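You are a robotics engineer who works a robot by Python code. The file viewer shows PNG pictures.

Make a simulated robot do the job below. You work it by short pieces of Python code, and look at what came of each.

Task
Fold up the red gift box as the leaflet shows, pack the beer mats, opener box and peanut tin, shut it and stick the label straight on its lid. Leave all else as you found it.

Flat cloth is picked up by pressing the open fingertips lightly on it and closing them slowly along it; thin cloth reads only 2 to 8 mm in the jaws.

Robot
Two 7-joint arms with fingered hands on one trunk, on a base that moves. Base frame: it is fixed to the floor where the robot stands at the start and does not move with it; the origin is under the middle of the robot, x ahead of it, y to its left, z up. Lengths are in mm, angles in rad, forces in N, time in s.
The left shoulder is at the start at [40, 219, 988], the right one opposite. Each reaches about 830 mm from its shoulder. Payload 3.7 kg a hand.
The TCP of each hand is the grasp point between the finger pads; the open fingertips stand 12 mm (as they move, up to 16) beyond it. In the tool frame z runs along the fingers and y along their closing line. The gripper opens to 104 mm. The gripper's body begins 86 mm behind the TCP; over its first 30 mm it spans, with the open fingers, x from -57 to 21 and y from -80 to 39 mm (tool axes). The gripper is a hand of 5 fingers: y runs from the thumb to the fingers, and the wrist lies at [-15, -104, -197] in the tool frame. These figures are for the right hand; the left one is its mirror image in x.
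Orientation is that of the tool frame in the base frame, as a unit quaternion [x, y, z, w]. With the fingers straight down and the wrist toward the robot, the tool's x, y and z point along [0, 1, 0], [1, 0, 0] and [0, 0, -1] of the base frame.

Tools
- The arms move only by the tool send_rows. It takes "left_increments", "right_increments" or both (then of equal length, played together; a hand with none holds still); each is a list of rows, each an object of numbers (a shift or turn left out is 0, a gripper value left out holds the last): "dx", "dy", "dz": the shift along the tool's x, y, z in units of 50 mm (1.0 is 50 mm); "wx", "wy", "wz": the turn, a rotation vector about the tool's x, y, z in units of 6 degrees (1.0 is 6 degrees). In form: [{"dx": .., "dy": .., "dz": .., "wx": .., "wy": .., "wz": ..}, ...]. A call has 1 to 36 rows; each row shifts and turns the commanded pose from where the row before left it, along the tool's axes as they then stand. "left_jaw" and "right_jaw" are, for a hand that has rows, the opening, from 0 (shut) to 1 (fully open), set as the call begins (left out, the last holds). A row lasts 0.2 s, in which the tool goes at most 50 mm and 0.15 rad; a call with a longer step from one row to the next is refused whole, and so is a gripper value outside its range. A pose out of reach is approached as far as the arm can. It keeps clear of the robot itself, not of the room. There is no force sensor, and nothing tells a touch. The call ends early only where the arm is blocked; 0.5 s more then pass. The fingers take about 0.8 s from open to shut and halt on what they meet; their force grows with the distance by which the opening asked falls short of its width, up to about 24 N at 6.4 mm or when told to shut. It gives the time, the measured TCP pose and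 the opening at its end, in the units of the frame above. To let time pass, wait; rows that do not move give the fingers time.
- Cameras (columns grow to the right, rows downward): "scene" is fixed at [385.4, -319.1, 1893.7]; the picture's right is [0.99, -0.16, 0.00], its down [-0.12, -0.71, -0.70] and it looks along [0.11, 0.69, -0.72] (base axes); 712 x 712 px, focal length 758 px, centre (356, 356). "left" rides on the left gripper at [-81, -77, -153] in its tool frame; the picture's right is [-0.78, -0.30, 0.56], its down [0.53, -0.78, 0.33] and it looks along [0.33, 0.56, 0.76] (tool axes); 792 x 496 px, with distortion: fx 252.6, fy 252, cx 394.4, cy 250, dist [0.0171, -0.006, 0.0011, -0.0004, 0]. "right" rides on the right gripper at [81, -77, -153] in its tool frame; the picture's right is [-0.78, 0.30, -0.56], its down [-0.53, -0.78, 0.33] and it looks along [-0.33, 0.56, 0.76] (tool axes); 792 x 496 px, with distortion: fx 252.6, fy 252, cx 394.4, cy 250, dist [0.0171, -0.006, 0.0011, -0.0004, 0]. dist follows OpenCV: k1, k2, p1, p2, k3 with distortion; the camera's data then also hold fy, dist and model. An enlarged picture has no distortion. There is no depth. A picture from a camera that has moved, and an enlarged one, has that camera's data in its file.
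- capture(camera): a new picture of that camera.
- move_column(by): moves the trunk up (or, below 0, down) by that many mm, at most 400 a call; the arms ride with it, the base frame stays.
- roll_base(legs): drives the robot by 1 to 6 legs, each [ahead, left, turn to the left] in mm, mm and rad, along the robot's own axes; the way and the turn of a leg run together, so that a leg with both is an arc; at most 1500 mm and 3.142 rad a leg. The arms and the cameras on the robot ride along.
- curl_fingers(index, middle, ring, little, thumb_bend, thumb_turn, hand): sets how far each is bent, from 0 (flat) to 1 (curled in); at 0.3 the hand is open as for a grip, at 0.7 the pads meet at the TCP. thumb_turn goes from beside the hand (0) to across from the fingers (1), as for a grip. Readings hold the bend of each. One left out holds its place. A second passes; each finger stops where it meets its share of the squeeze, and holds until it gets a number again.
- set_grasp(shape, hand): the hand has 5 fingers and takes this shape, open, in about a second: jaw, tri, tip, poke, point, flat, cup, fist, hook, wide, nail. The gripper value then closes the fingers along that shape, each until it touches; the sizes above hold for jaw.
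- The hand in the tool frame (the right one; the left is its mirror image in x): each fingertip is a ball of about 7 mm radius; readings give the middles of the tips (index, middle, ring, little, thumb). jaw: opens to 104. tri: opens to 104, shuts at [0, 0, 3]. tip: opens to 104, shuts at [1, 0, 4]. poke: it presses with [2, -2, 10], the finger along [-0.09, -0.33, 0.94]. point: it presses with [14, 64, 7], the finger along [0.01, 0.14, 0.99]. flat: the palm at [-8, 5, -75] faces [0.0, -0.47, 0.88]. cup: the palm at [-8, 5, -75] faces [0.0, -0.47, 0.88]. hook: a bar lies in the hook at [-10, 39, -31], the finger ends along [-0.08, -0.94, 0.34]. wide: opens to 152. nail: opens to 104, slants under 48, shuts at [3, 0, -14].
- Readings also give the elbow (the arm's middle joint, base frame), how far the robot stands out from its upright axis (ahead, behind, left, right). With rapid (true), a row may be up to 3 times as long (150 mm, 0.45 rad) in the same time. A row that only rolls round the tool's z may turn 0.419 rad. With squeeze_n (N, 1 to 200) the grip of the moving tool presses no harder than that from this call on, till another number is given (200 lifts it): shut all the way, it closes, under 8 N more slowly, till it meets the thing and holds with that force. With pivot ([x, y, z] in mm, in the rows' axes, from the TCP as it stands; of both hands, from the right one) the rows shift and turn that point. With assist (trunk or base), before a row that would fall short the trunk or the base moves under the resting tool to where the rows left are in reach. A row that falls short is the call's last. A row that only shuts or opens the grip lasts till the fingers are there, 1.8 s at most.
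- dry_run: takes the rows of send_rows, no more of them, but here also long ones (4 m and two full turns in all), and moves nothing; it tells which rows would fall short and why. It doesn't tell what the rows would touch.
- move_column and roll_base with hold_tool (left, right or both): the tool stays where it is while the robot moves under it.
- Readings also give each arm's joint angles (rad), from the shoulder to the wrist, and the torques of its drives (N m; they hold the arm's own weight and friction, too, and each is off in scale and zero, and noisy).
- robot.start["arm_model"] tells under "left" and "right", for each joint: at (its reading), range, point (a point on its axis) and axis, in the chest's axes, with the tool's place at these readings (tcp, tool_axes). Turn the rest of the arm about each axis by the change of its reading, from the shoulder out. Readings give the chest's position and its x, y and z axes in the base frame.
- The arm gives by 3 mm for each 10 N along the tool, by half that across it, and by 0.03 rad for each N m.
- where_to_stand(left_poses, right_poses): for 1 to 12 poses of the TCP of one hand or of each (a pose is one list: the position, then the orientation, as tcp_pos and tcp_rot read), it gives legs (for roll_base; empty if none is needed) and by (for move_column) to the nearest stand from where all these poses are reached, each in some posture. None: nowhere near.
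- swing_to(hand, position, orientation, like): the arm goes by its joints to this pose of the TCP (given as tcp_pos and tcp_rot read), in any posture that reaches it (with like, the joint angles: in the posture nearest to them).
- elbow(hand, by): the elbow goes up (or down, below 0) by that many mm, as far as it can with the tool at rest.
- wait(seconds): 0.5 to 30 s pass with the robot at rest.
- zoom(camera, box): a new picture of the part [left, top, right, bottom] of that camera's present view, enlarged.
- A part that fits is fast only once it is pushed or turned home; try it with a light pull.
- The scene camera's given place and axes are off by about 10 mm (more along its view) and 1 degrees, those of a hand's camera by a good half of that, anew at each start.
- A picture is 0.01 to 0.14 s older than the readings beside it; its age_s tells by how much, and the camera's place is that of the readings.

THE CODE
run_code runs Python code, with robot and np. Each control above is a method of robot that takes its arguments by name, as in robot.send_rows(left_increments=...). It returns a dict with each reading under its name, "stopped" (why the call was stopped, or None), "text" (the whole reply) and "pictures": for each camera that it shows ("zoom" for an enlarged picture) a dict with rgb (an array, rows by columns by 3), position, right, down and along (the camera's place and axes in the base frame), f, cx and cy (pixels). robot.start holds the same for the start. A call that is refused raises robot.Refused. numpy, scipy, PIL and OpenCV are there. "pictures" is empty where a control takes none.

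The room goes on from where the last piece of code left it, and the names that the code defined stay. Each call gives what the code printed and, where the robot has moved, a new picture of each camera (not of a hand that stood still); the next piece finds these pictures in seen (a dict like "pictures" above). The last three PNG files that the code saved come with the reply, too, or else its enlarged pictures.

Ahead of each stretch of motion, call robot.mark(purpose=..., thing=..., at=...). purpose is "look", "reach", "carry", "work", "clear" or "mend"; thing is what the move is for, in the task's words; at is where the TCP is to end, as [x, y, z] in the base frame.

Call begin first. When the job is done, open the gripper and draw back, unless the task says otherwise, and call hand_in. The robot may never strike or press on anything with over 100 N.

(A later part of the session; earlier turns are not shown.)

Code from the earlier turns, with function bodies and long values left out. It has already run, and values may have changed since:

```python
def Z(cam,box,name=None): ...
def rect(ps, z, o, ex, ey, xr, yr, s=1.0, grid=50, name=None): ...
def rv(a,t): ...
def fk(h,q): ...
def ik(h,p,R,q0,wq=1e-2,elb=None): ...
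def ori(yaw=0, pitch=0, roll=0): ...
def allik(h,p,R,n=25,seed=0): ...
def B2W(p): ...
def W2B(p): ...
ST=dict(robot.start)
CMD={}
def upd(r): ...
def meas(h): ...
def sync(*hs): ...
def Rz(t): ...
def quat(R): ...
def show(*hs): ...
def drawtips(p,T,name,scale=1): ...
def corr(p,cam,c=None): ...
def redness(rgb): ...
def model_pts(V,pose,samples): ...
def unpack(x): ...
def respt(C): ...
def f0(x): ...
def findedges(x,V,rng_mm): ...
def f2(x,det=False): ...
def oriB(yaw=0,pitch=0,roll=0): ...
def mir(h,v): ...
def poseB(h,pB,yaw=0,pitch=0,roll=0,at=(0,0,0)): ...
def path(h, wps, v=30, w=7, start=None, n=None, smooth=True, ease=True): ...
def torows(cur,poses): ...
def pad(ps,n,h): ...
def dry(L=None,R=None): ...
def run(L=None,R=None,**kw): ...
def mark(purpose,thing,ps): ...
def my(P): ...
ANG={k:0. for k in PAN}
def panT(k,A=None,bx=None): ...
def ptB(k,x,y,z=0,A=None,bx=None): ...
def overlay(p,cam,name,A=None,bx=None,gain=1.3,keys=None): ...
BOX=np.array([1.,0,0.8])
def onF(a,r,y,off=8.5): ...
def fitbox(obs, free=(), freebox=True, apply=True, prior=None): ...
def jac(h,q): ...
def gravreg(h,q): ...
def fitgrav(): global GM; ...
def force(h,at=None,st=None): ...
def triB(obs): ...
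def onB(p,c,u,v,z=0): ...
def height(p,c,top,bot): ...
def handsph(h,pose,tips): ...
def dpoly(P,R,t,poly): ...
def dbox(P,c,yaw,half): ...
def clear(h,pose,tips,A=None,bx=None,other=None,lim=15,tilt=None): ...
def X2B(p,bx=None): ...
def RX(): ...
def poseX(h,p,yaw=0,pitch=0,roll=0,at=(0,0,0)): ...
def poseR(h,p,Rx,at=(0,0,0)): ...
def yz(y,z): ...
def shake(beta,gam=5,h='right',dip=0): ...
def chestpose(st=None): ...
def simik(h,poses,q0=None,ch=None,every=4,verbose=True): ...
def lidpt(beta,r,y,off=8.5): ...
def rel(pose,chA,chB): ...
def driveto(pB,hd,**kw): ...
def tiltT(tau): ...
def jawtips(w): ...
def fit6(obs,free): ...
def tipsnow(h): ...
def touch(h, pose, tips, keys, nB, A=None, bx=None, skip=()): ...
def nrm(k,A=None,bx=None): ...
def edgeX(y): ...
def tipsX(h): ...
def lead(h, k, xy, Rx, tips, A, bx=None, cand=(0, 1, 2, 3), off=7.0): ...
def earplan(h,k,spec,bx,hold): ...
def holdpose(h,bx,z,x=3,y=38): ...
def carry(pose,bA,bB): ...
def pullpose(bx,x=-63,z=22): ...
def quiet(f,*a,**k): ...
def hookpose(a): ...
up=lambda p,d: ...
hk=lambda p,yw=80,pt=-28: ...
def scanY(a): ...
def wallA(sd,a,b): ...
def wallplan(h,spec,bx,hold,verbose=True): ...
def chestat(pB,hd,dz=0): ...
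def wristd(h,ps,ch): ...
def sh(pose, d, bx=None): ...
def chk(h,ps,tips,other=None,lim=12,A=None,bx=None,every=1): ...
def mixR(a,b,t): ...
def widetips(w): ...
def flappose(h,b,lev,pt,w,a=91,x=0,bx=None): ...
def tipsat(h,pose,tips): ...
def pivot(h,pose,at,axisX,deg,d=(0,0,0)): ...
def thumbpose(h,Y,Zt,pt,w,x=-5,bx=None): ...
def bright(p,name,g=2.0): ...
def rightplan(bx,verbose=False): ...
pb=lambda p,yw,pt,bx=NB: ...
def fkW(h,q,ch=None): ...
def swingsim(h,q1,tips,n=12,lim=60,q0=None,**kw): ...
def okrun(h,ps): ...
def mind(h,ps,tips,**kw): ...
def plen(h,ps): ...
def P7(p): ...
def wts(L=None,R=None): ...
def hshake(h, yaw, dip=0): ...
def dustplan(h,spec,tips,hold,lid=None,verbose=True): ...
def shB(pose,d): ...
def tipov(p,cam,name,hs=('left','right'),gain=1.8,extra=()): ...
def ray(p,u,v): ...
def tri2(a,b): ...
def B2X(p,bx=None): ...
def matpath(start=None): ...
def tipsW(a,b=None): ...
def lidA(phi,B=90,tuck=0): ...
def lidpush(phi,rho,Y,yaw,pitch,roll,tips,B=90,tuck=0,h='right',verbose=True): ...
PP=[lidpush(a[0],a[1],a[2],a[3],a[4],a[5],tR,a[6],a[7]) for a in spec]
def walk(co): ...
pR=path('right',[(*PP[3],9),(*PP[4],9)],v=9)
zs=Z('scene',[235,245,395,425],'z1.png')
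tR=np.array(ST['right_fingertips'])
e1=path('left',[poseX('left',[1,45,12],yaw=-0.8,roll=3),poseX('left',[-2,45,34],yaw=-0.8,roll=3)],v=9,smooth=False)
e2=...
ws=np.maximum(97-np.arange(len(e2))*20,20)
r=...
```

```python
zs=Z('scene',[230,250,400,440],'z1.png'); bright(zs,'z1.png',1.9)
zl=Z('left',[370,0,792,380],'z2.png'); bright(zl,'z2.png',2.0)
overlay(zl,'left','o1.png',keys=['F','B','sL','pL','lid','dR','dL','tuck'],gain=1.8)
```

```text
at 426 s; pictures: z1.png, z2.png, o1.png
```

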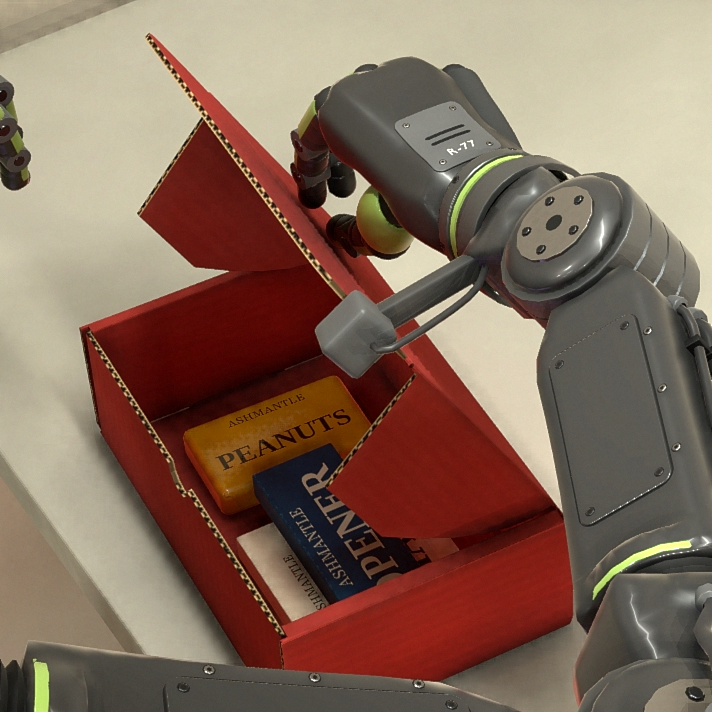

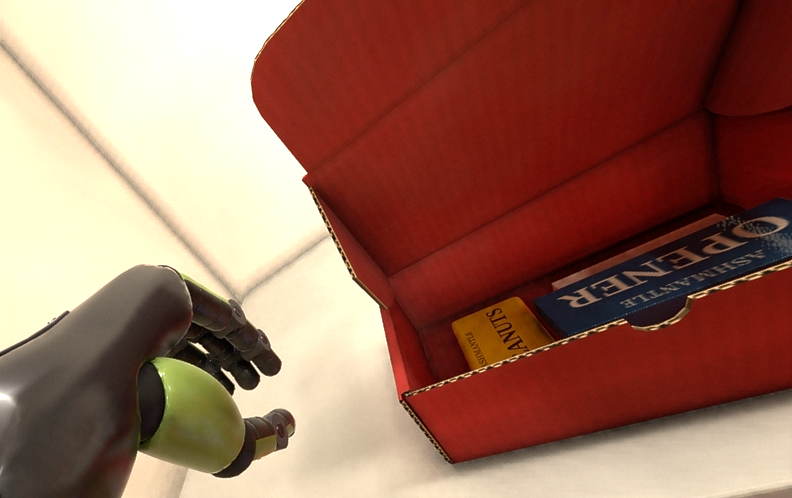

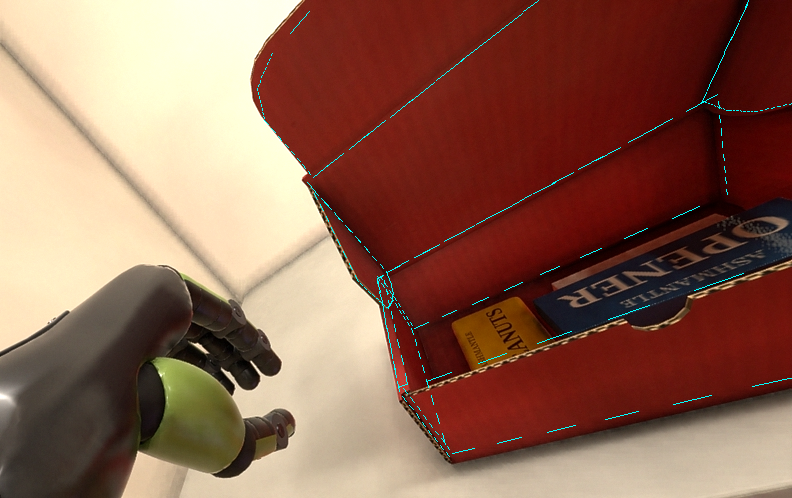

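```python
print('old',BOX)
oS=[(zs,'scene','sL',(-77.7,198,-1.4),(80,328)),(zs,'scene','sR',(-77.7,-198,-1.4),(281,641)),(zs,'scene','lid',(302.5,-109,0),(412,366)),(zs,'scene','dR',(272,-176.2,0),(329,484)),(zs,'scene','dL',(272,176.2,0),(138,213)),(zs,'scene','dL',(218.8,176.2,0),(195,267)),(zs,'scene','F',(-153,0,0),(178,475)),(zs,'scene','sL',(-77.7,119.5,-1.4),(100,428))]
fitbox(oS,free=['lid','dL','dR'],apply=False)
oL=[(zl,'left','sL',(-77.7,198,-1.4),(399,401)),(zl,'left','sL',(-77.7,119.5,-1.4),(451,464)),(zl,'left','F',(-153,0,0),(657,309)),(zl,'left','lid',(302.5,109,0),(305,180)),(zl,'left','lid',(153,-109,1),(706,109))]
fitbox(oL,free=['lid'],apply=False)
```

```text
old [ 13.8   5.6 -10.1]
box [ 6.6  7.1 -8.8] {'lid': np.float64(29.1), 'dL': np.float64(90.0), 'dR': np.float64(94.7)} res [-0.3 -1.2  0.4 -0.3  0.2  0.1 -0.7  0.4  0.7  0.6  0.3 -1.3  0.3  0.2 -1.   1.4]
box [ 8.9  6.9 -9.4] {'lid': np.float64(29.6)} res [-0.2 -1.1 -0.7  0.5  1.   0.9 -0.6  0.2 -0.7 -1.8]
at 426 s; pictures: none, as the robot has not moved
```

```python
BOX[:]=[9.3,7.3,-9.1]; ANG.update(lid=29.6,dR=91,dL=90)
zs2=Z('scene',[280,320,380,430],'z1.png'); bright(zs2,'z1.png',2.0)
bx=np.array([6.6,7.1,-8.8]); A=dict(ANG); A['lid']=29.1
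overlay(zs2,'scene','o1.png',A=A,bx=bx,keys=['F','sR','pR','lid','dR'],gain=1.9)
```

```text
at 426 s; pictures: z1.png, o1.png
```

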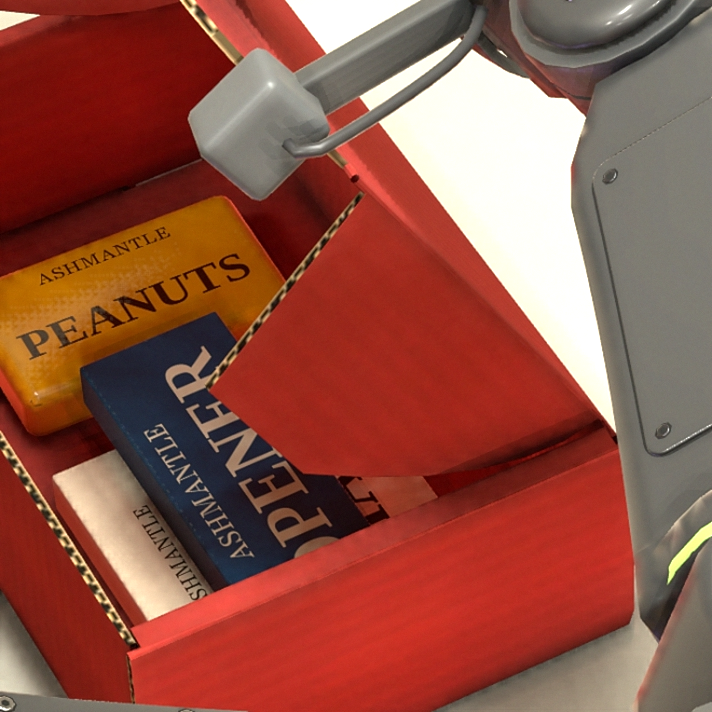

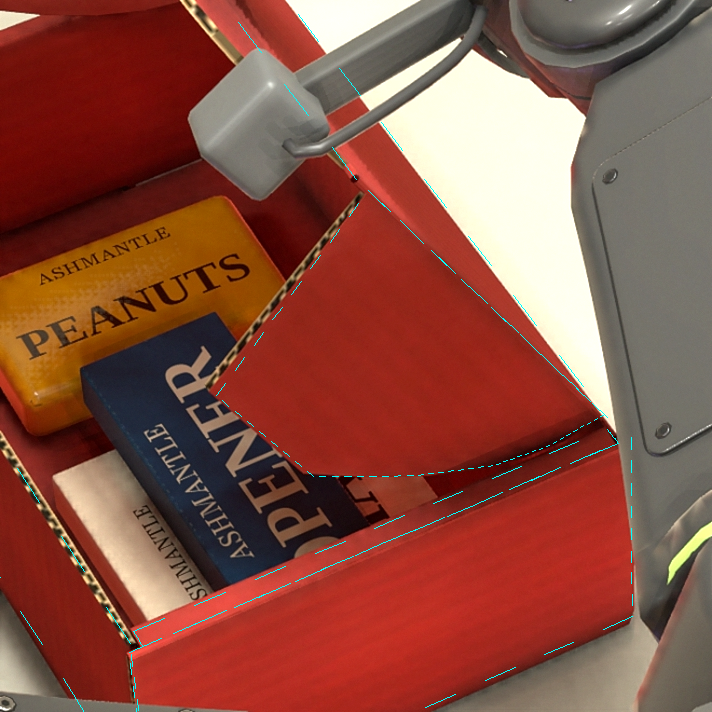

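```python
ANG.update(dR=92)
sync('left','right')
tR=np.array(ST['right_fingertips'])
R_,t_=panT('lid'); th_B=W2B(tipsW('right')[4]); loc=(th_B-t_)@R_; print('thumb on lid',loc, 'index',(W2B(tipsW('right')[0])-t_)@R_)
def lidpose(phi,rho,Y,yaw,pitch,roll,off=9.5,h='right',at=None):
    A=lidA(phi); P=ptB('lid',153+rho,Y,-off,A)
    return poseB(h,P,yaw+BOX[2],pitch,roll,at=tR[4] if at is None else at)
rho0=loc[0]-153; off0=-loc[2]
CL=[(52,rho0-3,94,36,1),(42,rho0-6,93,38,-1),(30,rho0-9,92,41,-3),(18,rho0-11,91,44,-3),(9,rho0-12,90,46,-3),(3,rho0-12,90,47,-3)]
PC=[lidpose(f_,r_,loc[1],y_,p_,ro_,off=off0) for f_,r_,y_,p_,ro_ in CL]
for c_,pp in zip(CL,PC): print(c_[0],B2X(W2B(pp[0])).round(0),clear('right',pp,tR,lidA(c_[0]),lim=12,other=('left',CMD['left'],widetips(100))))
pR=path('right',PC,v=14); print(len(pR),okrun('right',pR)[0],wristd('right',pR,chestpose()).round(0)); simik('right',pR,every=3)
TH=np.array(widetips(100)[4]); print(TH)
def tuckpose(phi,theta,s,Y,pitch,yaw=0,off=9.4,B=90,roll=0):
    A=lidA(phi,B,theta); P=ptB('tuck',302.5+s,Y,-off,A)
    return poseB('left',P,yaw+BOX[2],pitch,roll,at=TH)
for pitch in (35,45,55):
    pp=tuckpose(2,0,42,45,pitch); print(pitch,B2X(W2B(pp[0])).round(0),clear('left',pp,widetips(100),lidA(2),lim=40,other=('right',PC[-1],tR)),wristd('left',[pp],chestpose()))
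```

```text
thumb on lid [271.7  10.1  -9.3] index [285.9  27.2  -8.5]
52 [ 11.  17. 184.] lid/thumb:-0 tuck/f0:11
42 [ -2.  17. 170.] lid/thumb:-0
30 [-15.  16. 150.] lid/thumb:-0
18 [-25.  16. 130.] lid/thumb:-0
9 [-29.  15. 114.] lid/thumb:-0
3 [-31.  15. 103.] lid/thumb:-0
9 True [447. 437. 428. 422. 420. 421. 425. 431. 435.]
   0 [1.11, 0.79, -1.31, 1.64, 2.25, -0.5, -1.04] e0.0 elb [-126. -425.  310.] wr [  33. -179.  290.]
   3 [0.95, 0.81, -1.26, 1.75, 2.22, -0.34, -1.17] e0.0 elb [-148. -437.  280.] wr [  -9. -181.  247.]
   6 [0.66, 0.76, -1.06, 1.74, 2.29, -0.34, -1.45] e0.0 elb [-186. -435.  224.] wr [ -35. -186.  190.]
   8 [0.53, 0.71, -0.95, 1.69, 2.32, -0.39, -1.58] e0.0 elb [-207. -427.  199.] wr [ -41. -187.  162.]
[  0.  -58.    2.2]
35 [-69.  45. 129.] F/thumb:33 lid/thumb:34 tuck/thumb:-0 other/tip0:-3 [310.1]
45 [-76.  45. 137.] F/thumb:33 lid/thumb:34 tuck/thumb:-0 other/tip0:11 [311.4]
55 [-84.  45. 143.] F/thumb:33 lid/thumb:34 tuck/thumb:-0 other/tip0:27 [322.7]
at 426 s; pictures: scene
```

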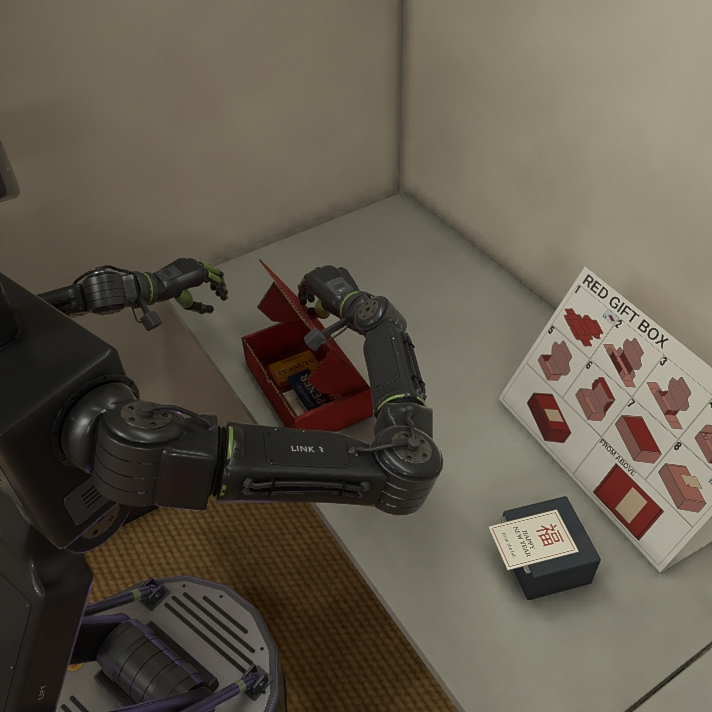

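```python
pR=path('right',PC,v=11); pL=[CMD['left']]*len(pR)
print(len(pR), [clear('left',CMD['left'],widetips(100),lidA(f_),lim=20) for f_ in (50,35,20,5)])
mark('work','lid of the gift box',pR)
r=run(pL,pR,left_jaw=0.66); print(r['stopped']); show(); force('right',at=tR[4])
```

```text
12 ['', '', '', '']
None
left tcpB [-65.7 194.2 142.9] err [ 0.1  0.3 -0.3] rot err [0. 0. 0.] w 101.0 bend [0.32, 0.31, 0.32, 0.33, 0.33, 0.97]
   q [0.222, 0.764, -0.614, 2.306, -0.017, -1.026, 0.852] elbowB [-477.6  373.4  184.9] tq [7.72, 4.04, 5.32, 4.44, -0.63, 0.84, 0.09]
   tipsB [[-15.7, 190.5, 169.0], [-14.5, 207.7, 167.8], [-16.8, 222.7, 171.7], [-27.5, 238.4, 186.2], [-115.5, 192.2, 112.8]]
right tcpB [-21.1  28.1 102.5] err [-2.2  0.9 -0.5] rot err [-0.3 -0.  -0.2] w 6.9 bend [0.67, 0.67, 0.68, 0.68, 0.67, 1.0]
   q [0.536, 0.71, -0.956, 1.7, 2.314, -0.382, -1.569] elbowB [-208.4 -428.3  203.1] tq [11.84, 4.5, 5.06, 4.75, 0.27, 0.3, -0.16]
   tipsB [[-26.3, 38.9, 106.8], [-8.2, 36.0, 106.9], [7.5, 30.2, 111.2], [18.8, 21.6, 122.3], [-21.7, 22.7, 91.8]]
t 428.8 base [26.7, 375.0, 0.744] chest [30.0, 376.6, 1192.2]
right pushes with (B) [ 1.3  0.1 -1.2] resid [ 0.8  0.7 -0.7  0.9 -0.1 -0.  -0.2]
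at 429 s; pictures: scene, right, left
```

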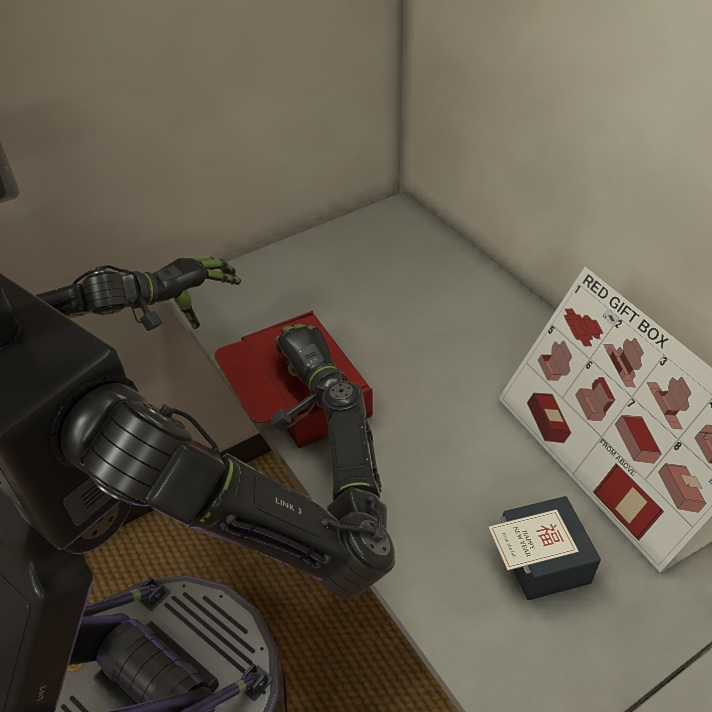

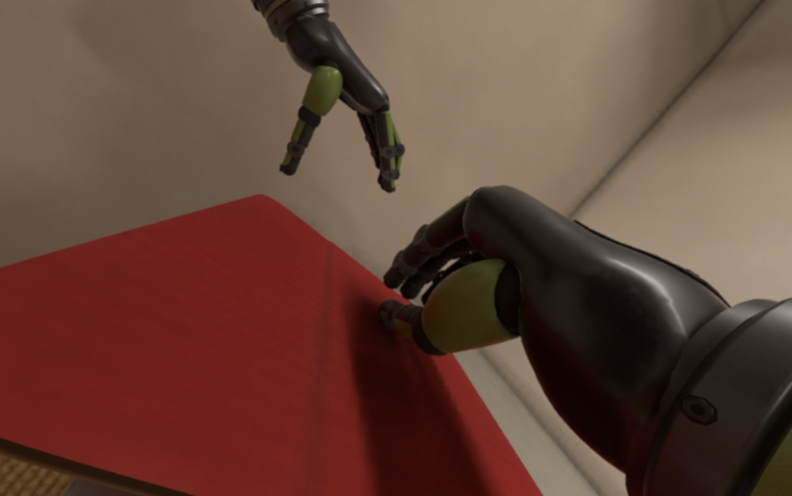

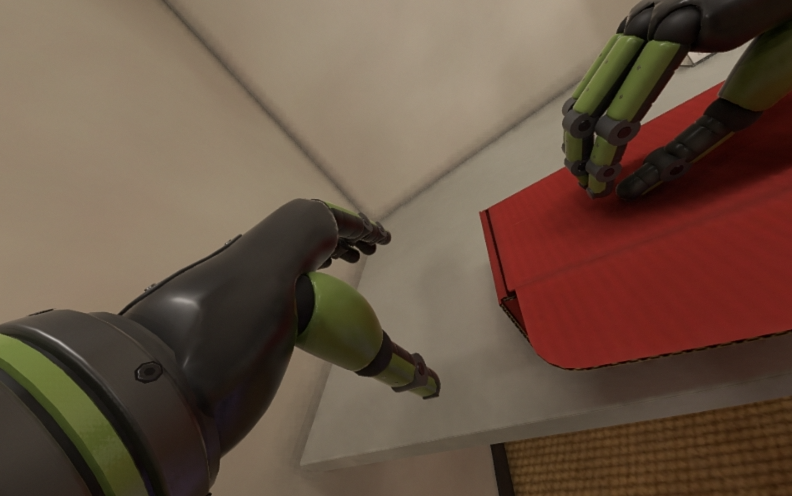

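```python
zs=Z('scene',[205,290,385,470],'z1.png'); bright(zs,'z1.png',1.9)
zl=Z('left',[460,150,792,390],'z2.png'); bright(zl,'z2.png',1.8)
```

```text
at 429 s; pictures: z1.png, z2.png
```

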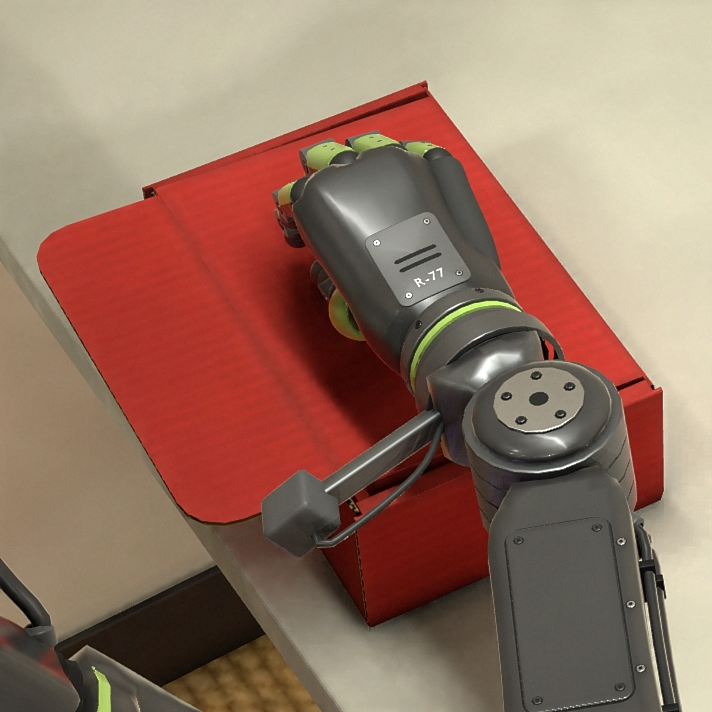

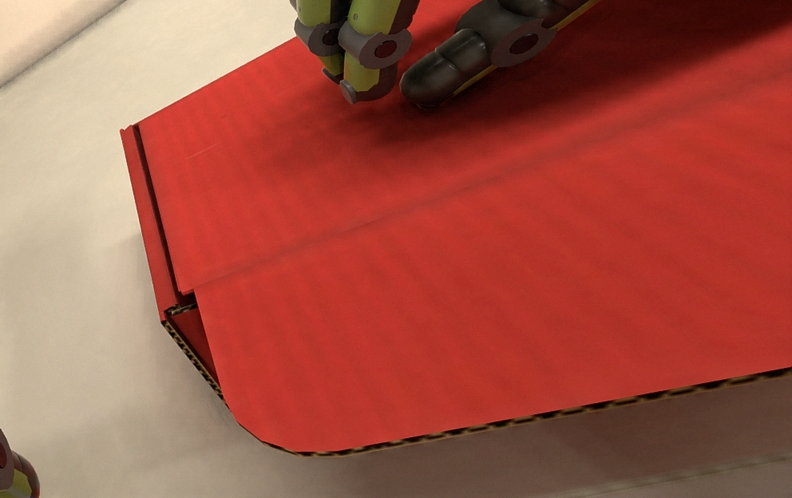

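```python
ANG.update(lid=87,tuck=0)
oS=[(zs,'scene','sL',(-77.7,198,-1.4),(142,189)),(zs,'scene','sL',(77.7,198,-1.4),(426,81)),(zs,'scene','sR',(-77.7,-198,-1.4),(356,516)),(zs,'scene','sR',(77.7,-198,-1.4),(662,390)),(zs,'scene','sR',(-77.7,-119.5,-1.4),(370,627)),(zs,'scene','lid',(302.5,109,-1.4),(152,186)),(zs,'scene','tuck',(373,83,0),(38,262)),(zs,'scene','tuck',(373,-83,0),(183,512))]
fitbox(oS,free=['lid','tuck'],apply=False)
oL=[(zl,'left','sL',(-77.7,198,-1.4),(161,322)),(zl,'left','sL',(77.7,198,-1.4),(120,130)),(zl,'left','lid',(302.5,109,-1.4),(180,294)),(zl,'left','lid',(153,109,-1.4),(138,123)),(zl,'left','tuck',(373,83,-1.4),(305,452)),(zl,'left','tuck',(353,104,-1.4),(230,408))]
fitbox(oL,free=['lid','tuck'],apply=False)
fitbox(oL+oS,free=['lid','tuck','B'],apply=False)
```

```text
box [ 5.2  6.8 -8.6] {'lid': np.float64(86.4), 'tuck': np.float64(1.0)} res [-0.7 -0.6 -0.9 -0.5 -0.1  1.7  0.2 -1.  -0.4  1.   2.1 -0.2  0.8  3.2 -1.1 -3.5]
box [ 6.3  8.7 -9.5] {'lid': np.float64(87.9), 'tuck': np.float64(-4.5)} res [-1.4  0.8 -0.1 -0.3 -0.2  1.1  0.2 -1.2  4.2 -0.1 -3.4 -1.1]
box [ 6.4  8.  -9. ] {'lid': np.float64(86.8), 'tuck': np.float64(-1.6), 'B': np.float64(90.4)} res [-0.   1.  -0.1  0.   0.3  0.3  0.4 -0.6  6.9  1.  -1.4 -0.4  0.3 -2.4  0.4 -1.6 -0.8  0.3 -0.1 -1.5 -1.1 -0.4  2.6 -0.2  0.9  1.1 -2.3 -5.2]
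at 429 s; pictures: none, as the robot has not moved
```

```python
BOX[:]=[7.2,8.0,-9.0]
sync('left','right'); tL=np.array(ST['left_fingertips'])*[-1,1,1]; TH=tL[4].copy(); print(tL)
tR=np.array(ST['right_fingertips'])
YB=52
land=[sh(tuckpose(3,0,50,125,42,yaw=6),(0,0,24)),sh(tuckpose(3,0,50,YB+10,50),(0,0,18)),(*tuckpose(3,0,50,YB,50),10)]
p1=path('left',land,v=24)
brk=[(0.6,0,50,51),(1,15,49,56),(1.6,31,48,62)]
p2=path('left',[tuckpose(f_,t_,s_,YB,pt) for f_,t_,s_,pt in brk],v=6,start=p1[-1])
aR=sh(CMD['right'],(0,0,-9))
print(len(p1),len(p2),okrun('left',p1+p2)[0]); print(wristd('left',p1+p2,chestpose()).round(0))
chk('left',p1,tL,other=('right',CMD['right'],tR),lim=22,A=lidA(3))
for (f_,t_,s_,pt) in brk: print(clear('left',tuckpose(f_,t_,s_,YB,pt),tL,lidA(f_,90,t_),other=('right',sh(CMD['right'],(0,0,-5)),tR),lim=25))
simik('left',p1+p2,every=4)
```

```text
[[  5.5  56.2   2.2]
 [-11.7  57.2   4.1]
 [-26.7  57.6  -0.2]
 [-42.8  56.  -17.9]
 [  0.2 -58.2   1.3]]
9 6 True
[286. 287. 290. 290. 290. 293. 296. 302. 306. 308. 313. 321. 331. 346. 353.]
   left 3 tuck/thumb:22
   left 4 tuck/thumb:20
   left 5 tuck/thumb:18
   left 6 tuck/thumb:15
   left 7 tuck/thumb:5
   left 8 tuck/thumb:-0
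tuck/thumb:-0
tuck/thumb:-0 other/tip0:25
tuck/thumb:-0 other/tip0:25
   0 [0.21, 0.75, -0.62, 2.3, -0.06, -0.98, 0.86] e0.0 elb [-479.  370.  180.] wr [-255.  197.  259.]
   4 [0.06, 0.56, -0.69, 2.29, -0.46, -0.71, 0.88] e0.0 elb [-499.  312.  137.] wr [-275.  141.  219.]
   8 [-0.03, 0.48, -0.7, 2.23, -0.62, -0.58, 0.92] e0.0 elb [-518.  285.  124.] wr [-283.  122.  190.]
   12 [-0.22, 0.33, -0.53, 2.13, -0.89, -0.26, 1.03] e0.0 elb [-563.  230.  111.] wr [-292.  123.  148.]
   14 [-0.35, 0.09, -0.33, 2.04, -0.97, 0.08, 0.94] e0.0 elb [-587.  150.  108.] wr [-295.  124.  119.]
at 429 s; pictures: scene
```

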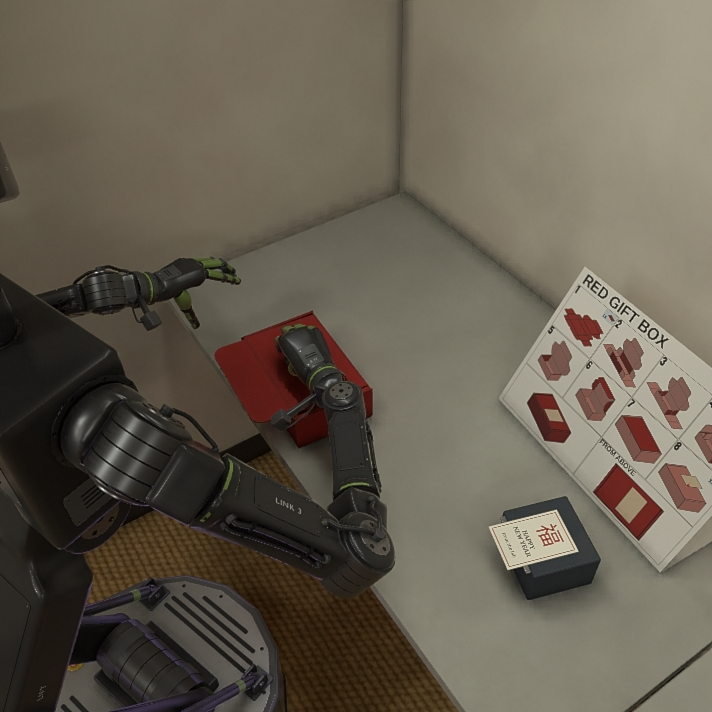

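```python
pR=[CMD['right']]*(len(p1)-4)+path('right',[aR],v=2.5,n=4,ease=False)
p1b=path('left',land[:2]+[(*tuckpose(0.8,0,50,YB,50),9)],v=24)
pR=[CMD['right']]*(len(p1b)-4)+path('right',[aR],v=2.5,n=4,ease=False)
mark('reach','tuck flap of the lid',p1b)
r=run(p1b,pR); print(r['stopped']); show(); force('right',at=tR[4]); force('left',at=TH); print(tipsX('left').round(1))
```

```text
None
left tcpB [-71.5  74.5 136.5] err [-1.   1.3  1. ] rot err [-0.1 -0.4  0.2] w 101.0 bend [0.32, 0.31, 0.32, 0.33, 0.33, 0.97]
   q [-0.042, 0.466, -0.698, 2.204, -0.665, -0.557, 0.946] elbowB [-523.1  281.   123.2] tq [5.23, 1.52, 3.23, 6.24, -0.34, 0.83, 0.14]
   tipsB [[-35.2, 63.4, 178.4], [-31.1, 78.9, 178.5], [-31.3, 95.3, 181.0], [-43.3, 113.5, 191.0], [-107.2, 79.8, 90.8]]
right tcpB [-19.3  26.5  95.7] err [ 1.9 -1.6  2.2] rot err [ 0.1 -0.2  0.1] w 5.1 bend [0.67, 0.67, 0.68, 0.68, 0.68, 1.0]
   q [0.511, 0.695, -0.937, 1.677, 2.314, -0.4, -1.595] elbowB [-213.2 -423.9  195.6] tq [9.99, 4.64, 3.57, 4.04, 0.1, 0.06, -0.22]
   tipsB [[-24.5, 37.3, 100.0], [-6.4, 34.4, 100.2], [9.3, 28.7, 104.5], [20.7, 20.0, 115.6], [-18.9, 22.6, 87.1]]
t 431.8 base [26.7, 375.0, 0.744] chest [28.9, 374.4, 1192.2]
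right pushes with (B) [ 0.6  0.7 -4.6] resid [ 0.6  0.7 -0.6  0.8 -0.1 -0.1 -0.2]
left pushes with (B) [ 2.1 -0.5 -0.5] resid [-0.3  0.4  0.7 -0.1  0.2  0.1  0.1]
[[ -50.6   48.1  178.4]
 [ -48.9   64.1  178.5]
 [ -51.7   80.3  181. ]
 [ -66.4   96.3  191. ]
 [-124.2   53.    90.8]]
at 432 s; pictures: scene, right, left
```

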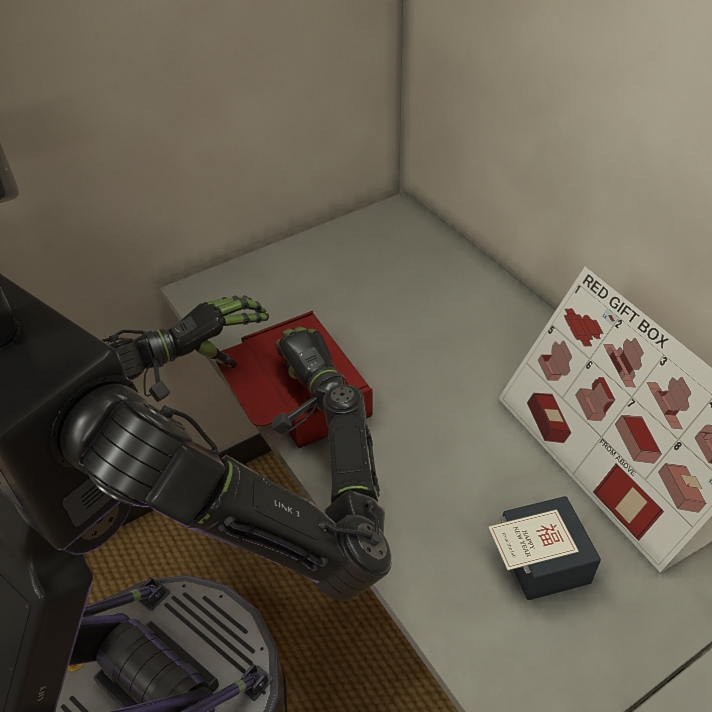

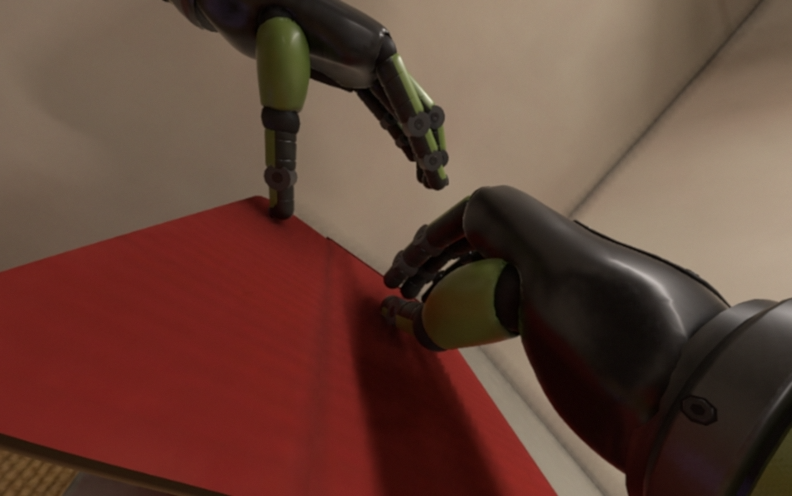

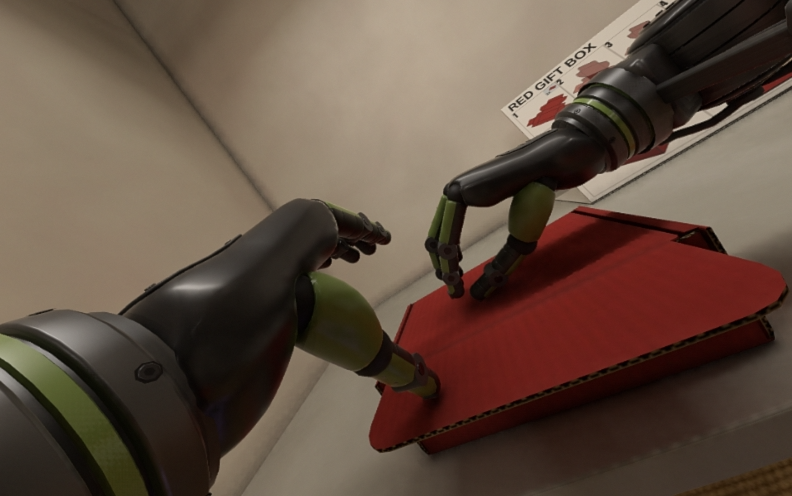

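```python
brk=[(0.6,15,49,53),(1.2,36,48,56)]
p2=path('left',[tuckpose(f_,t_,s_,YB,pt) for f_,t_,s_,pt in brk],v=5)
for (f_,t_,s_,pt) in brk: print(clear('left',tuckpose(f_,t_,s_,YB,pt),tL,lidA(f_,90,t_),other=('right',meas('right'),tR),lim=25))
pR=[sh(CMD['right'],(0,0,-1.5))]*len(p2)
print(len(p2),okrun('left',p2)[0])
mark('work','tuck flap of the lid',p2)
r=run(p2,pR); print(r['stopped']); show(); force('right',at=tR[4]); force('left',at=TH); print(tipsX('left').round(1))
```

```text
tuck/thumb:-0 other/tip0:22
tuck/thumb:-0 other/tip0:15
7 True
None
left tcpB [-73.3  74.6 112.5] err [-2.9  1.4  2.2] rot err [ 0.2  0.3 -0.1] w 94.5 bend [0.32, 0.31, 0.32, 0.33, 0.35, 0.99]
   q [-0.202, 0.328, -0.548, 2.084, -0.955, -0.26, 1.096] elbowB [-560.2  229.4  109.2] tq [0.58, 1.44, 1.58, 2.86, 0.03, 0.09, 0.03]
   tipsB [[-41.1, 63.8, 157.7], [-36.8, 79.3, 158.0], [-37.2, 95.7, 160.3], [-50.0, 114.1, 168.9], [-103.3, 79.6, 65.2]]
right tcpB [-19.7  27.8  96.7] err [ 1.4 -0.3  4.7] rot err [ 0.3 -0.3 -0.1] w 7.2 bend [0.67, 0.67, 0.68, 0.68, 0.66, 1.0]
   q [0.51, 0.693, -0.932, 1.676, 2.316, -0.401, -1.599] elbowB [-212.1 -421.4  197. ] tq [8.27, 5.81, 2.6, 3.0, -0.23, -0.1, -0.21]
   tipsB [[-24.9, 38.6, 101.0], [-6.8, 35.6, 101.2], [8.8, 29.8, 105.5], [20.1, 21.1, 116.7], [-19.8, 22.0, 87.8]]
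t 433.7 base [26.7, 375.1, 0.744] chest [28.9, 375.1, 1192.7]
right pushes with (B) [-0.3 -1.5 -7.2] resid [ 0.5  0.6 -0.5  0.9 -0.1 -0.1 -0.2]
left pushes with (B) [ 1.2 -0.4 -8.1] resid [-0.6 -0.   1.  -0.3 -0.   0.2  0.1]
[[ -56.4   47.5  157.7]
 [ -54.6   63.5  158. ]
 [ -57.6   79.7  160.3]
 [ -73.1   95.8  168.9]
 [-120.3   53.5   65.2]]
at 434 s; pictures: scene, left
```

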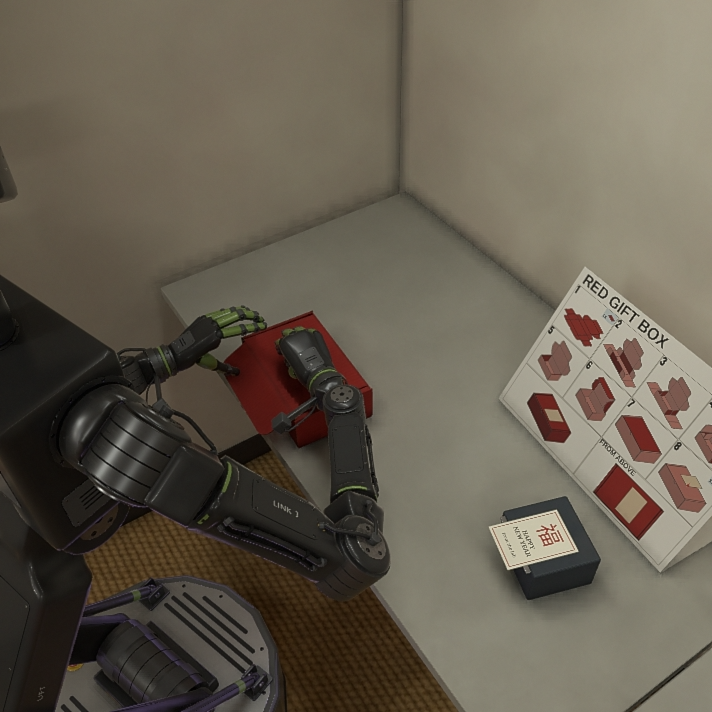

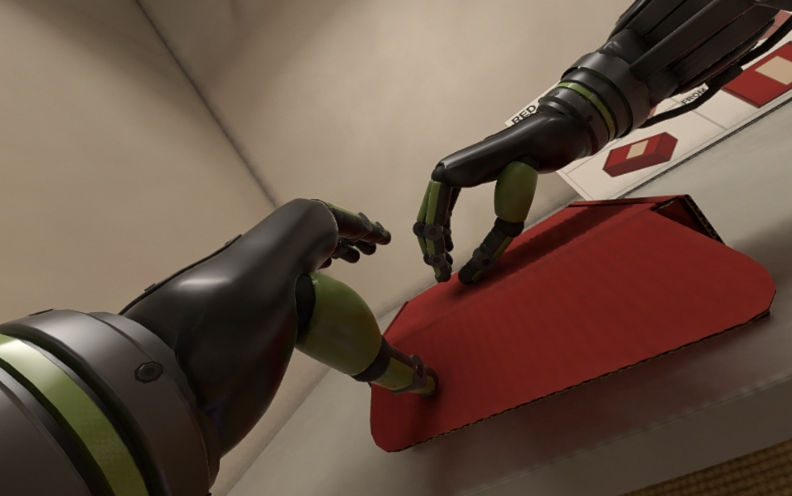

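```python
p=seen['left']; cr=robot.capture(camera='right')['pictures']['right']; bright(cr,'r.png',1.5)
ANG.update(lid=89,tuck=28)
oL=[(p,'left','tuck',(373,83,0),(392,452)),(p,'left','tuck',(373,-83,0),(768,311)),(p,'left','lid',(302.5,-109,-1.4),(655,208)),(p,'left','sR',(-77.7,-198,-1.4),(690,195)),(p,'left','sR',(77.7,-198,-1.4),(573,201))]
fitbox(oL,free=['lid','tuck'],apply=False); fitbox(oL,free=['lid','tuck'],freebox=False,apply=True)
overlay(p,'left','o1.png',keys=['F','sR','pR','lid','tuck','sL'],gain=1.6)
R_,t_=panT('tuck'); print('thumb on tuck',(W2B(tipsW('left')[4])-t_)@R_)
def backstop(Y,Zt,yaw,pitch,roll,gap=0.5):
    A=lidA(0); pose=poseX('right',[90,Y,Zt],yaw,pitch,roll,at=tR[0])
    pose,s=touch('right',pose,tR,['B'],np.array([-np.cos(np.radians(BOX[2])),-np.sin(np.radians(BOX[2])),0]),A)
    return sh(pose,(gap,0,0)),s
for yaw,pitch,roll in ((95,25,6),(95,35,6),(90,20,8),(100,30,4)):
    bp,s_=backstop(52,68,yaw,pitch,roll); print(yaw,pitch,roll,s_,B2X(W2B(bp[0])).round(0),wristd('right',[bp],chestpose()).round(0),clear('right',bp,tR,lidA(35),lim=8))
```

```text
box [ 6.1  7.9 -7.6] {'lid': np.float64(89.8), 'tuck': np.float64(22.0)} res [ 0.1  0.8 -2.8 -0.1  2.9 -1.   0.3 -0.8  0.3  2.4]
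box [ 7.2  8.  -9. ] {'lid': np.float64(90.1), 'tuck': np.float64(22.0)} res [-1.3 -0.3 -5.8  2.8  2.2  0.8 -0.7  0.5  2.8  1.3]
thumb on tuck [350.6  53.5  -6.1]
95 25 6 tip0 on B at [143.  52.] s=5 [93. 42. 67.] [567.] B/tip0:1 lid/tip0:1
95 35 6 tip0 on B at [143.  52.] s=5 [92. 42. 65.] [573.] B/tip0:1 lid/tip0:2
90 20 8 tip0 on B at [143.  52.] s=5 [92. 41. 67.] [557.] B/tip0:1 lid/tip0:2
100 30 4 tip0 on B at [149.  55.] s=5 [94. 43. 66.] [582.] B/tip0:1 lid/tip0:1
at 434 s; pictures: r.png, o1.png
```

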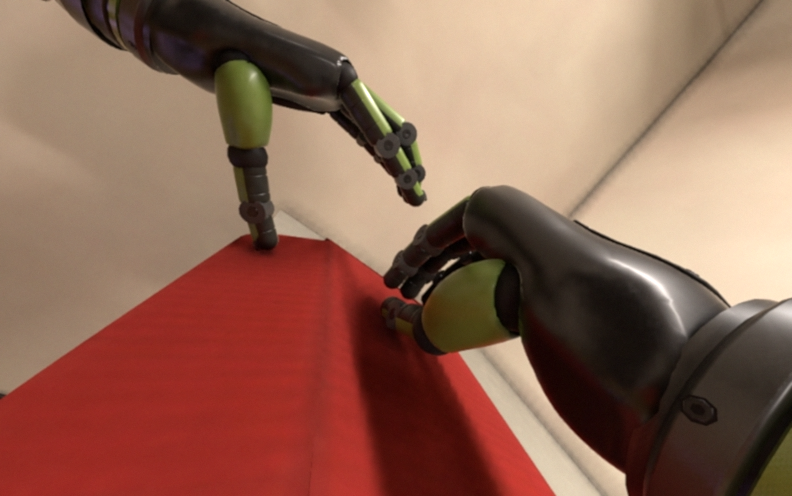

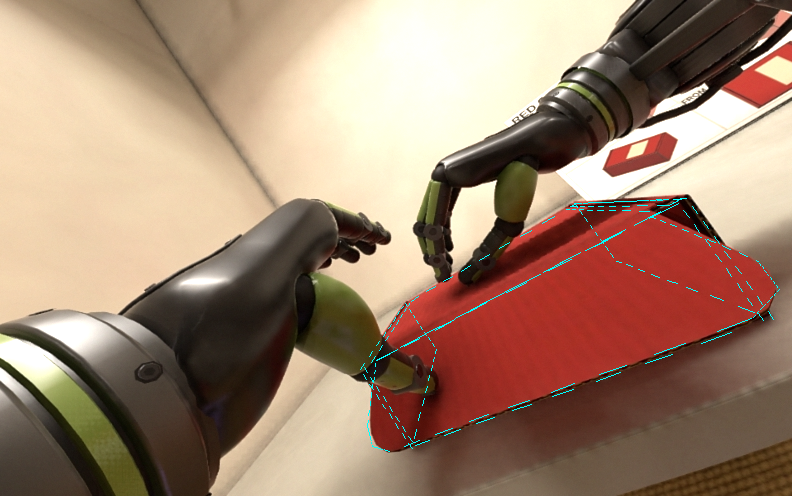

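```python
brk=[(1.5,44,47,58),(1.8,53,45,61)]
p2=path('left',[tuckpose(f_,t_,s_,YB+1,pt) for f_,t_,s_,pt in brk],v=4)
for (f_,t_,s_,pt) in brk: print(clear('left',tuckpose(f_,t_,s_,YB+1,pt),tL,lidA(f_,90,t_),other=('right',meas('right'),tR),lim=25))
print(len(p2),okrun('left',p2)[0])
pR=[sh(CMD['right'],(0,0,1.0))]*len(p2)
mark('work','tuck flap of the lid',p2)
r=run(p2,pR); print(r['stopped']); show(); force('right',at=tR[4]); force('left',at=TH); print(tipsX('left').round(1))
```

```text
tuck/thumb:-0 other/tip0:13
F/thumb:23 tuck/thumb:-0 other/tip0:13
2 True
None
left tcpB [-69.4  72.8 110. ] err [-4.1 -0.5  5.1] rot err [-0.1  0.2  0. ] w 96.9 bend [0.32, 0.31, 0.32, 0.33, 0.16, 0.98]
   q [-0.319, 0.072, -0.33, 1.998, -1.14, 0.077, 1.112] elbowB [-580.2  151.4  106.5] tq [-0.11, -1.4, 0.73, 1.45, -0.14, -0.13, -0.09]
   tipsB [[-41.3, 62.9, 158.0], [-37.1, 78.5, 158.4], [-37.7, 95.0, 160.3], [-51.2, 113.4, 167.5], [-95.5, 76.9, 58.0]]
right tcpB [-20.5  26.9  98.9] err [ 0.6 -1.2  5.9] rot err [ 0.3 -0.3 -0.1] w 6.5 bend [0.67, 0.67, 0.68, 0.68, 0.67, 1.0]
   q [0.511, 0.693, -0.932, 1.676, 2.316, -0.403, -1.599] elbowB [-212.1 -421.4  197. ] tq [7.62, 6.32, 1.6, 2.88, -0.25, -0.23, -0.19]
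   tipsB [[-25.7, 37.7, 103.2], [-7.6, 34.7, 103.4], [8.0, 28.9, 107.7], [19.3, 20.2, 118.9], [-20.4, 22.3, 89.2]]
t 434.7 base [26.7, 375.0, 0.744] chest [27.5, 375.2, 1193.3]
right pushes with (B) [-1.2 -2.  -8.4] resid [ 0.7  0.9 -0.8  1.  -0.  -0.  -0.2]
left pushes with (B) [  5.1  -1.  -11.2] resid [-0.4 -0.9  0.9 -0.3 -0.   0.2 -0. ]
[[ -56.5   46.7  158. ]
 [ -54.8   62.7  158.4]
 [ -57.9   78.9  160.3]
 [ -74.2   95.   167.5]
 [-112.2   52.    58. ]]
at 435 s; pictures: scene, left
```

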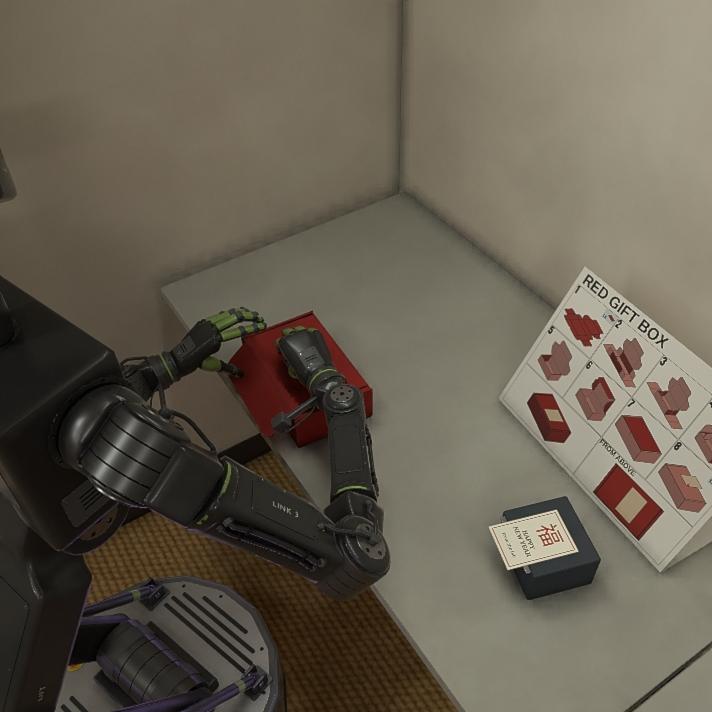

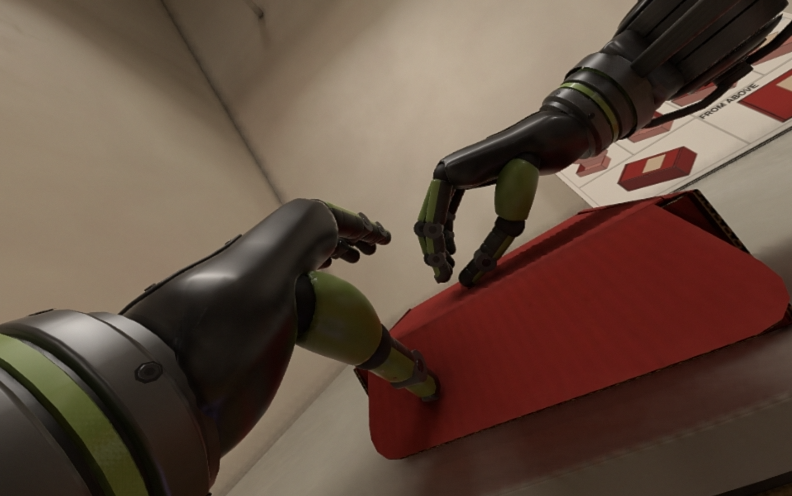

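```python
bp,s_=backstop(52,68,90,20,8,gap=7)
a=meas('right')
pR=path('right',[(*sh(a,(3,-2,7)),7),poseX('right',[40,20,118],90,38,1),poseX('right',[100,38,108],90,26,6),(*sh(bp,(3,0,16)),14),(*bp,10)],v=26)
print(len(pR),okrun('right',pR)[0],wristd('right',pR,chestpose()).round(0)); chk('right',pR,tR,A=lidA(3,90,36),other=('left',meas('left'),tL),lim=9); simik('right',pR,every=3)
```

```text
12 True [438. 436. 435. 448. 471. 495. 526. 545. 554. 561. 563. 564.]
   right 0 lid/thumb:-7
   right 1 lid/thumb:-1
   right 2 lid/thumb:5
   right 10 B/tip0:9
   right 11 B/tip0:7 lid/f0:8
   0 [0.51, 0.69, -0.94, 1.68, 2.31, -0.39, -1.59] e0.0 elb [-212. -425.  195.] wr [ -44. -187.  156.]
   3 [0.71, 0.73, -1.07, 1.63, 2.27, -0.4, -1.4] e0.0 elb [-178. -425.  228.] wr [ -10. -187.  189.]
   6 [1.03, 0.57, -1.23, 1.2, 2.22, -0.65, -1.17] e0.0 elb [-117. -365.  275.] wr [  92. -164.  229.]
   9 [1.13, 0.43, -1.34, 0.95, 2.17, -0.78, -1.08] e0.0 elb [ -99. -318.  290.] wr [ 123. -136.  227.]
   11 [1.11, 0.42, -1.33, 0.93, 2.17, -0.78, -1.11] e0.0 elb [-101. -316.  283.] wr [ 120. -136.  213.]
at 435 s; pictures: scene
```

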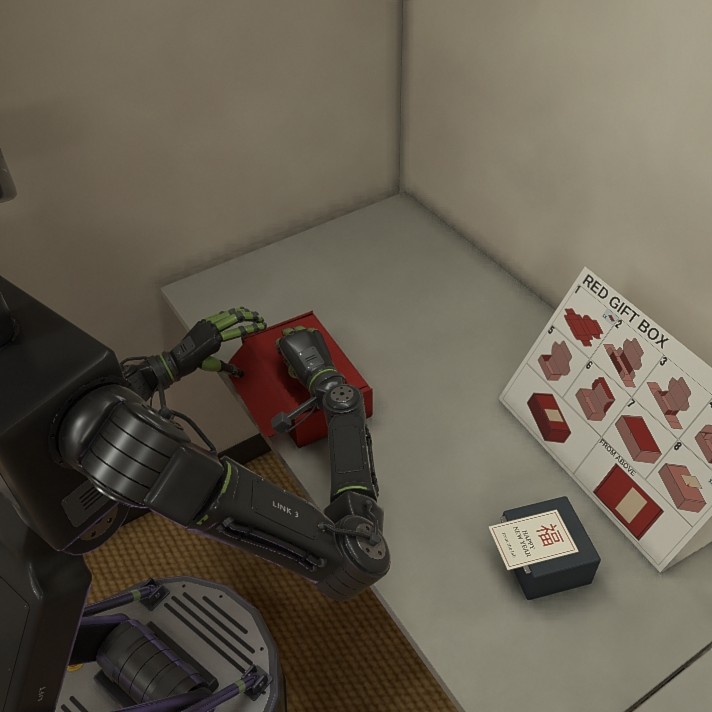

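```python
mark('reach','back wall of the gift box',pR)
r=run(None,pR); print(r['stopped']); show(); force('left',at=TH); print(tipsX('left').round(1)); print(tipsX('right').round(1))
cl=robot.capture(camera='left')['pictures']['left']; bright(cl,'l.png',1.5)
```

```text
None
left tcpB [-65.5  74.2 106.2] err [-0.2  0.8  1.3] rot err [-0.1  0.2  0.1] w 96.9 bend [0.32, 0.31, 0.32, 0.33, 0.21, 0.97]
   q [-0.323, 0.056, -0.321, 1.991, -1.14, 0.091, 1.103] elbowB [-577.5  146.3  106. ] tq [1.22, -1.73, 0.98, 3.81, -0.02, 0.06, -0.03]
   tipsB [[-37.3, 64.3, 154.2], [-33.2, 79.9, 154.6], [-33.8, 96.4, 156.5], [-47.3, 114.8, 163.7], [-93.4, 77.5, 55.2]]
right tcpB [112.1  32.5  69.3] err [ 1.4 -0.8  1.9] rot err [ 0.5 -0.  -0.1] w 5.4 bend [0.67, 0.67, 0.68, 0.68, 0.68, 1.0]
   q [1.115, 0.428, -1.34, 0.941, 2.194, -0.773, -1.115] elbowB [-102.4 -317.1  285.7] tq [19.17, 1.75, 5.92, 2.87, 0.62, 0.41, -0.11]
   tipsB [[107.3, 44.3, 70.0], [125.0, 41.1, 66.7], [141.6, 37.1, 68.7], [156.0, 33.4, 79.1], [109.5, 23.3, 62.2]]
t 437.6 base [26.7, 375.0, 0.744] chest [28.6, 376.2, 1190.7]
left pushes with (B) [ 3.   0.1 -6.2] resid [-0.2 -0.7  0.9 -0.3  0.   0.2  0. ]
[[ -52.8   48.7  154.2]
 [ -51.1   64.7  154.6]
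 [ -54.3   80.9  156.5]
 [ -70.6   97.   163.7]
 [-110.2   52.9   55.2]]
[[ 93.2  51.5  70. ]
 [111.2  51.1  66.7]
 [128.2  49.8  68.7]
 [143.   48.4  79.1]
 [ 98.6  31.1  62.2]]
at 438 s; pictures: scene, right, left, l.png
```

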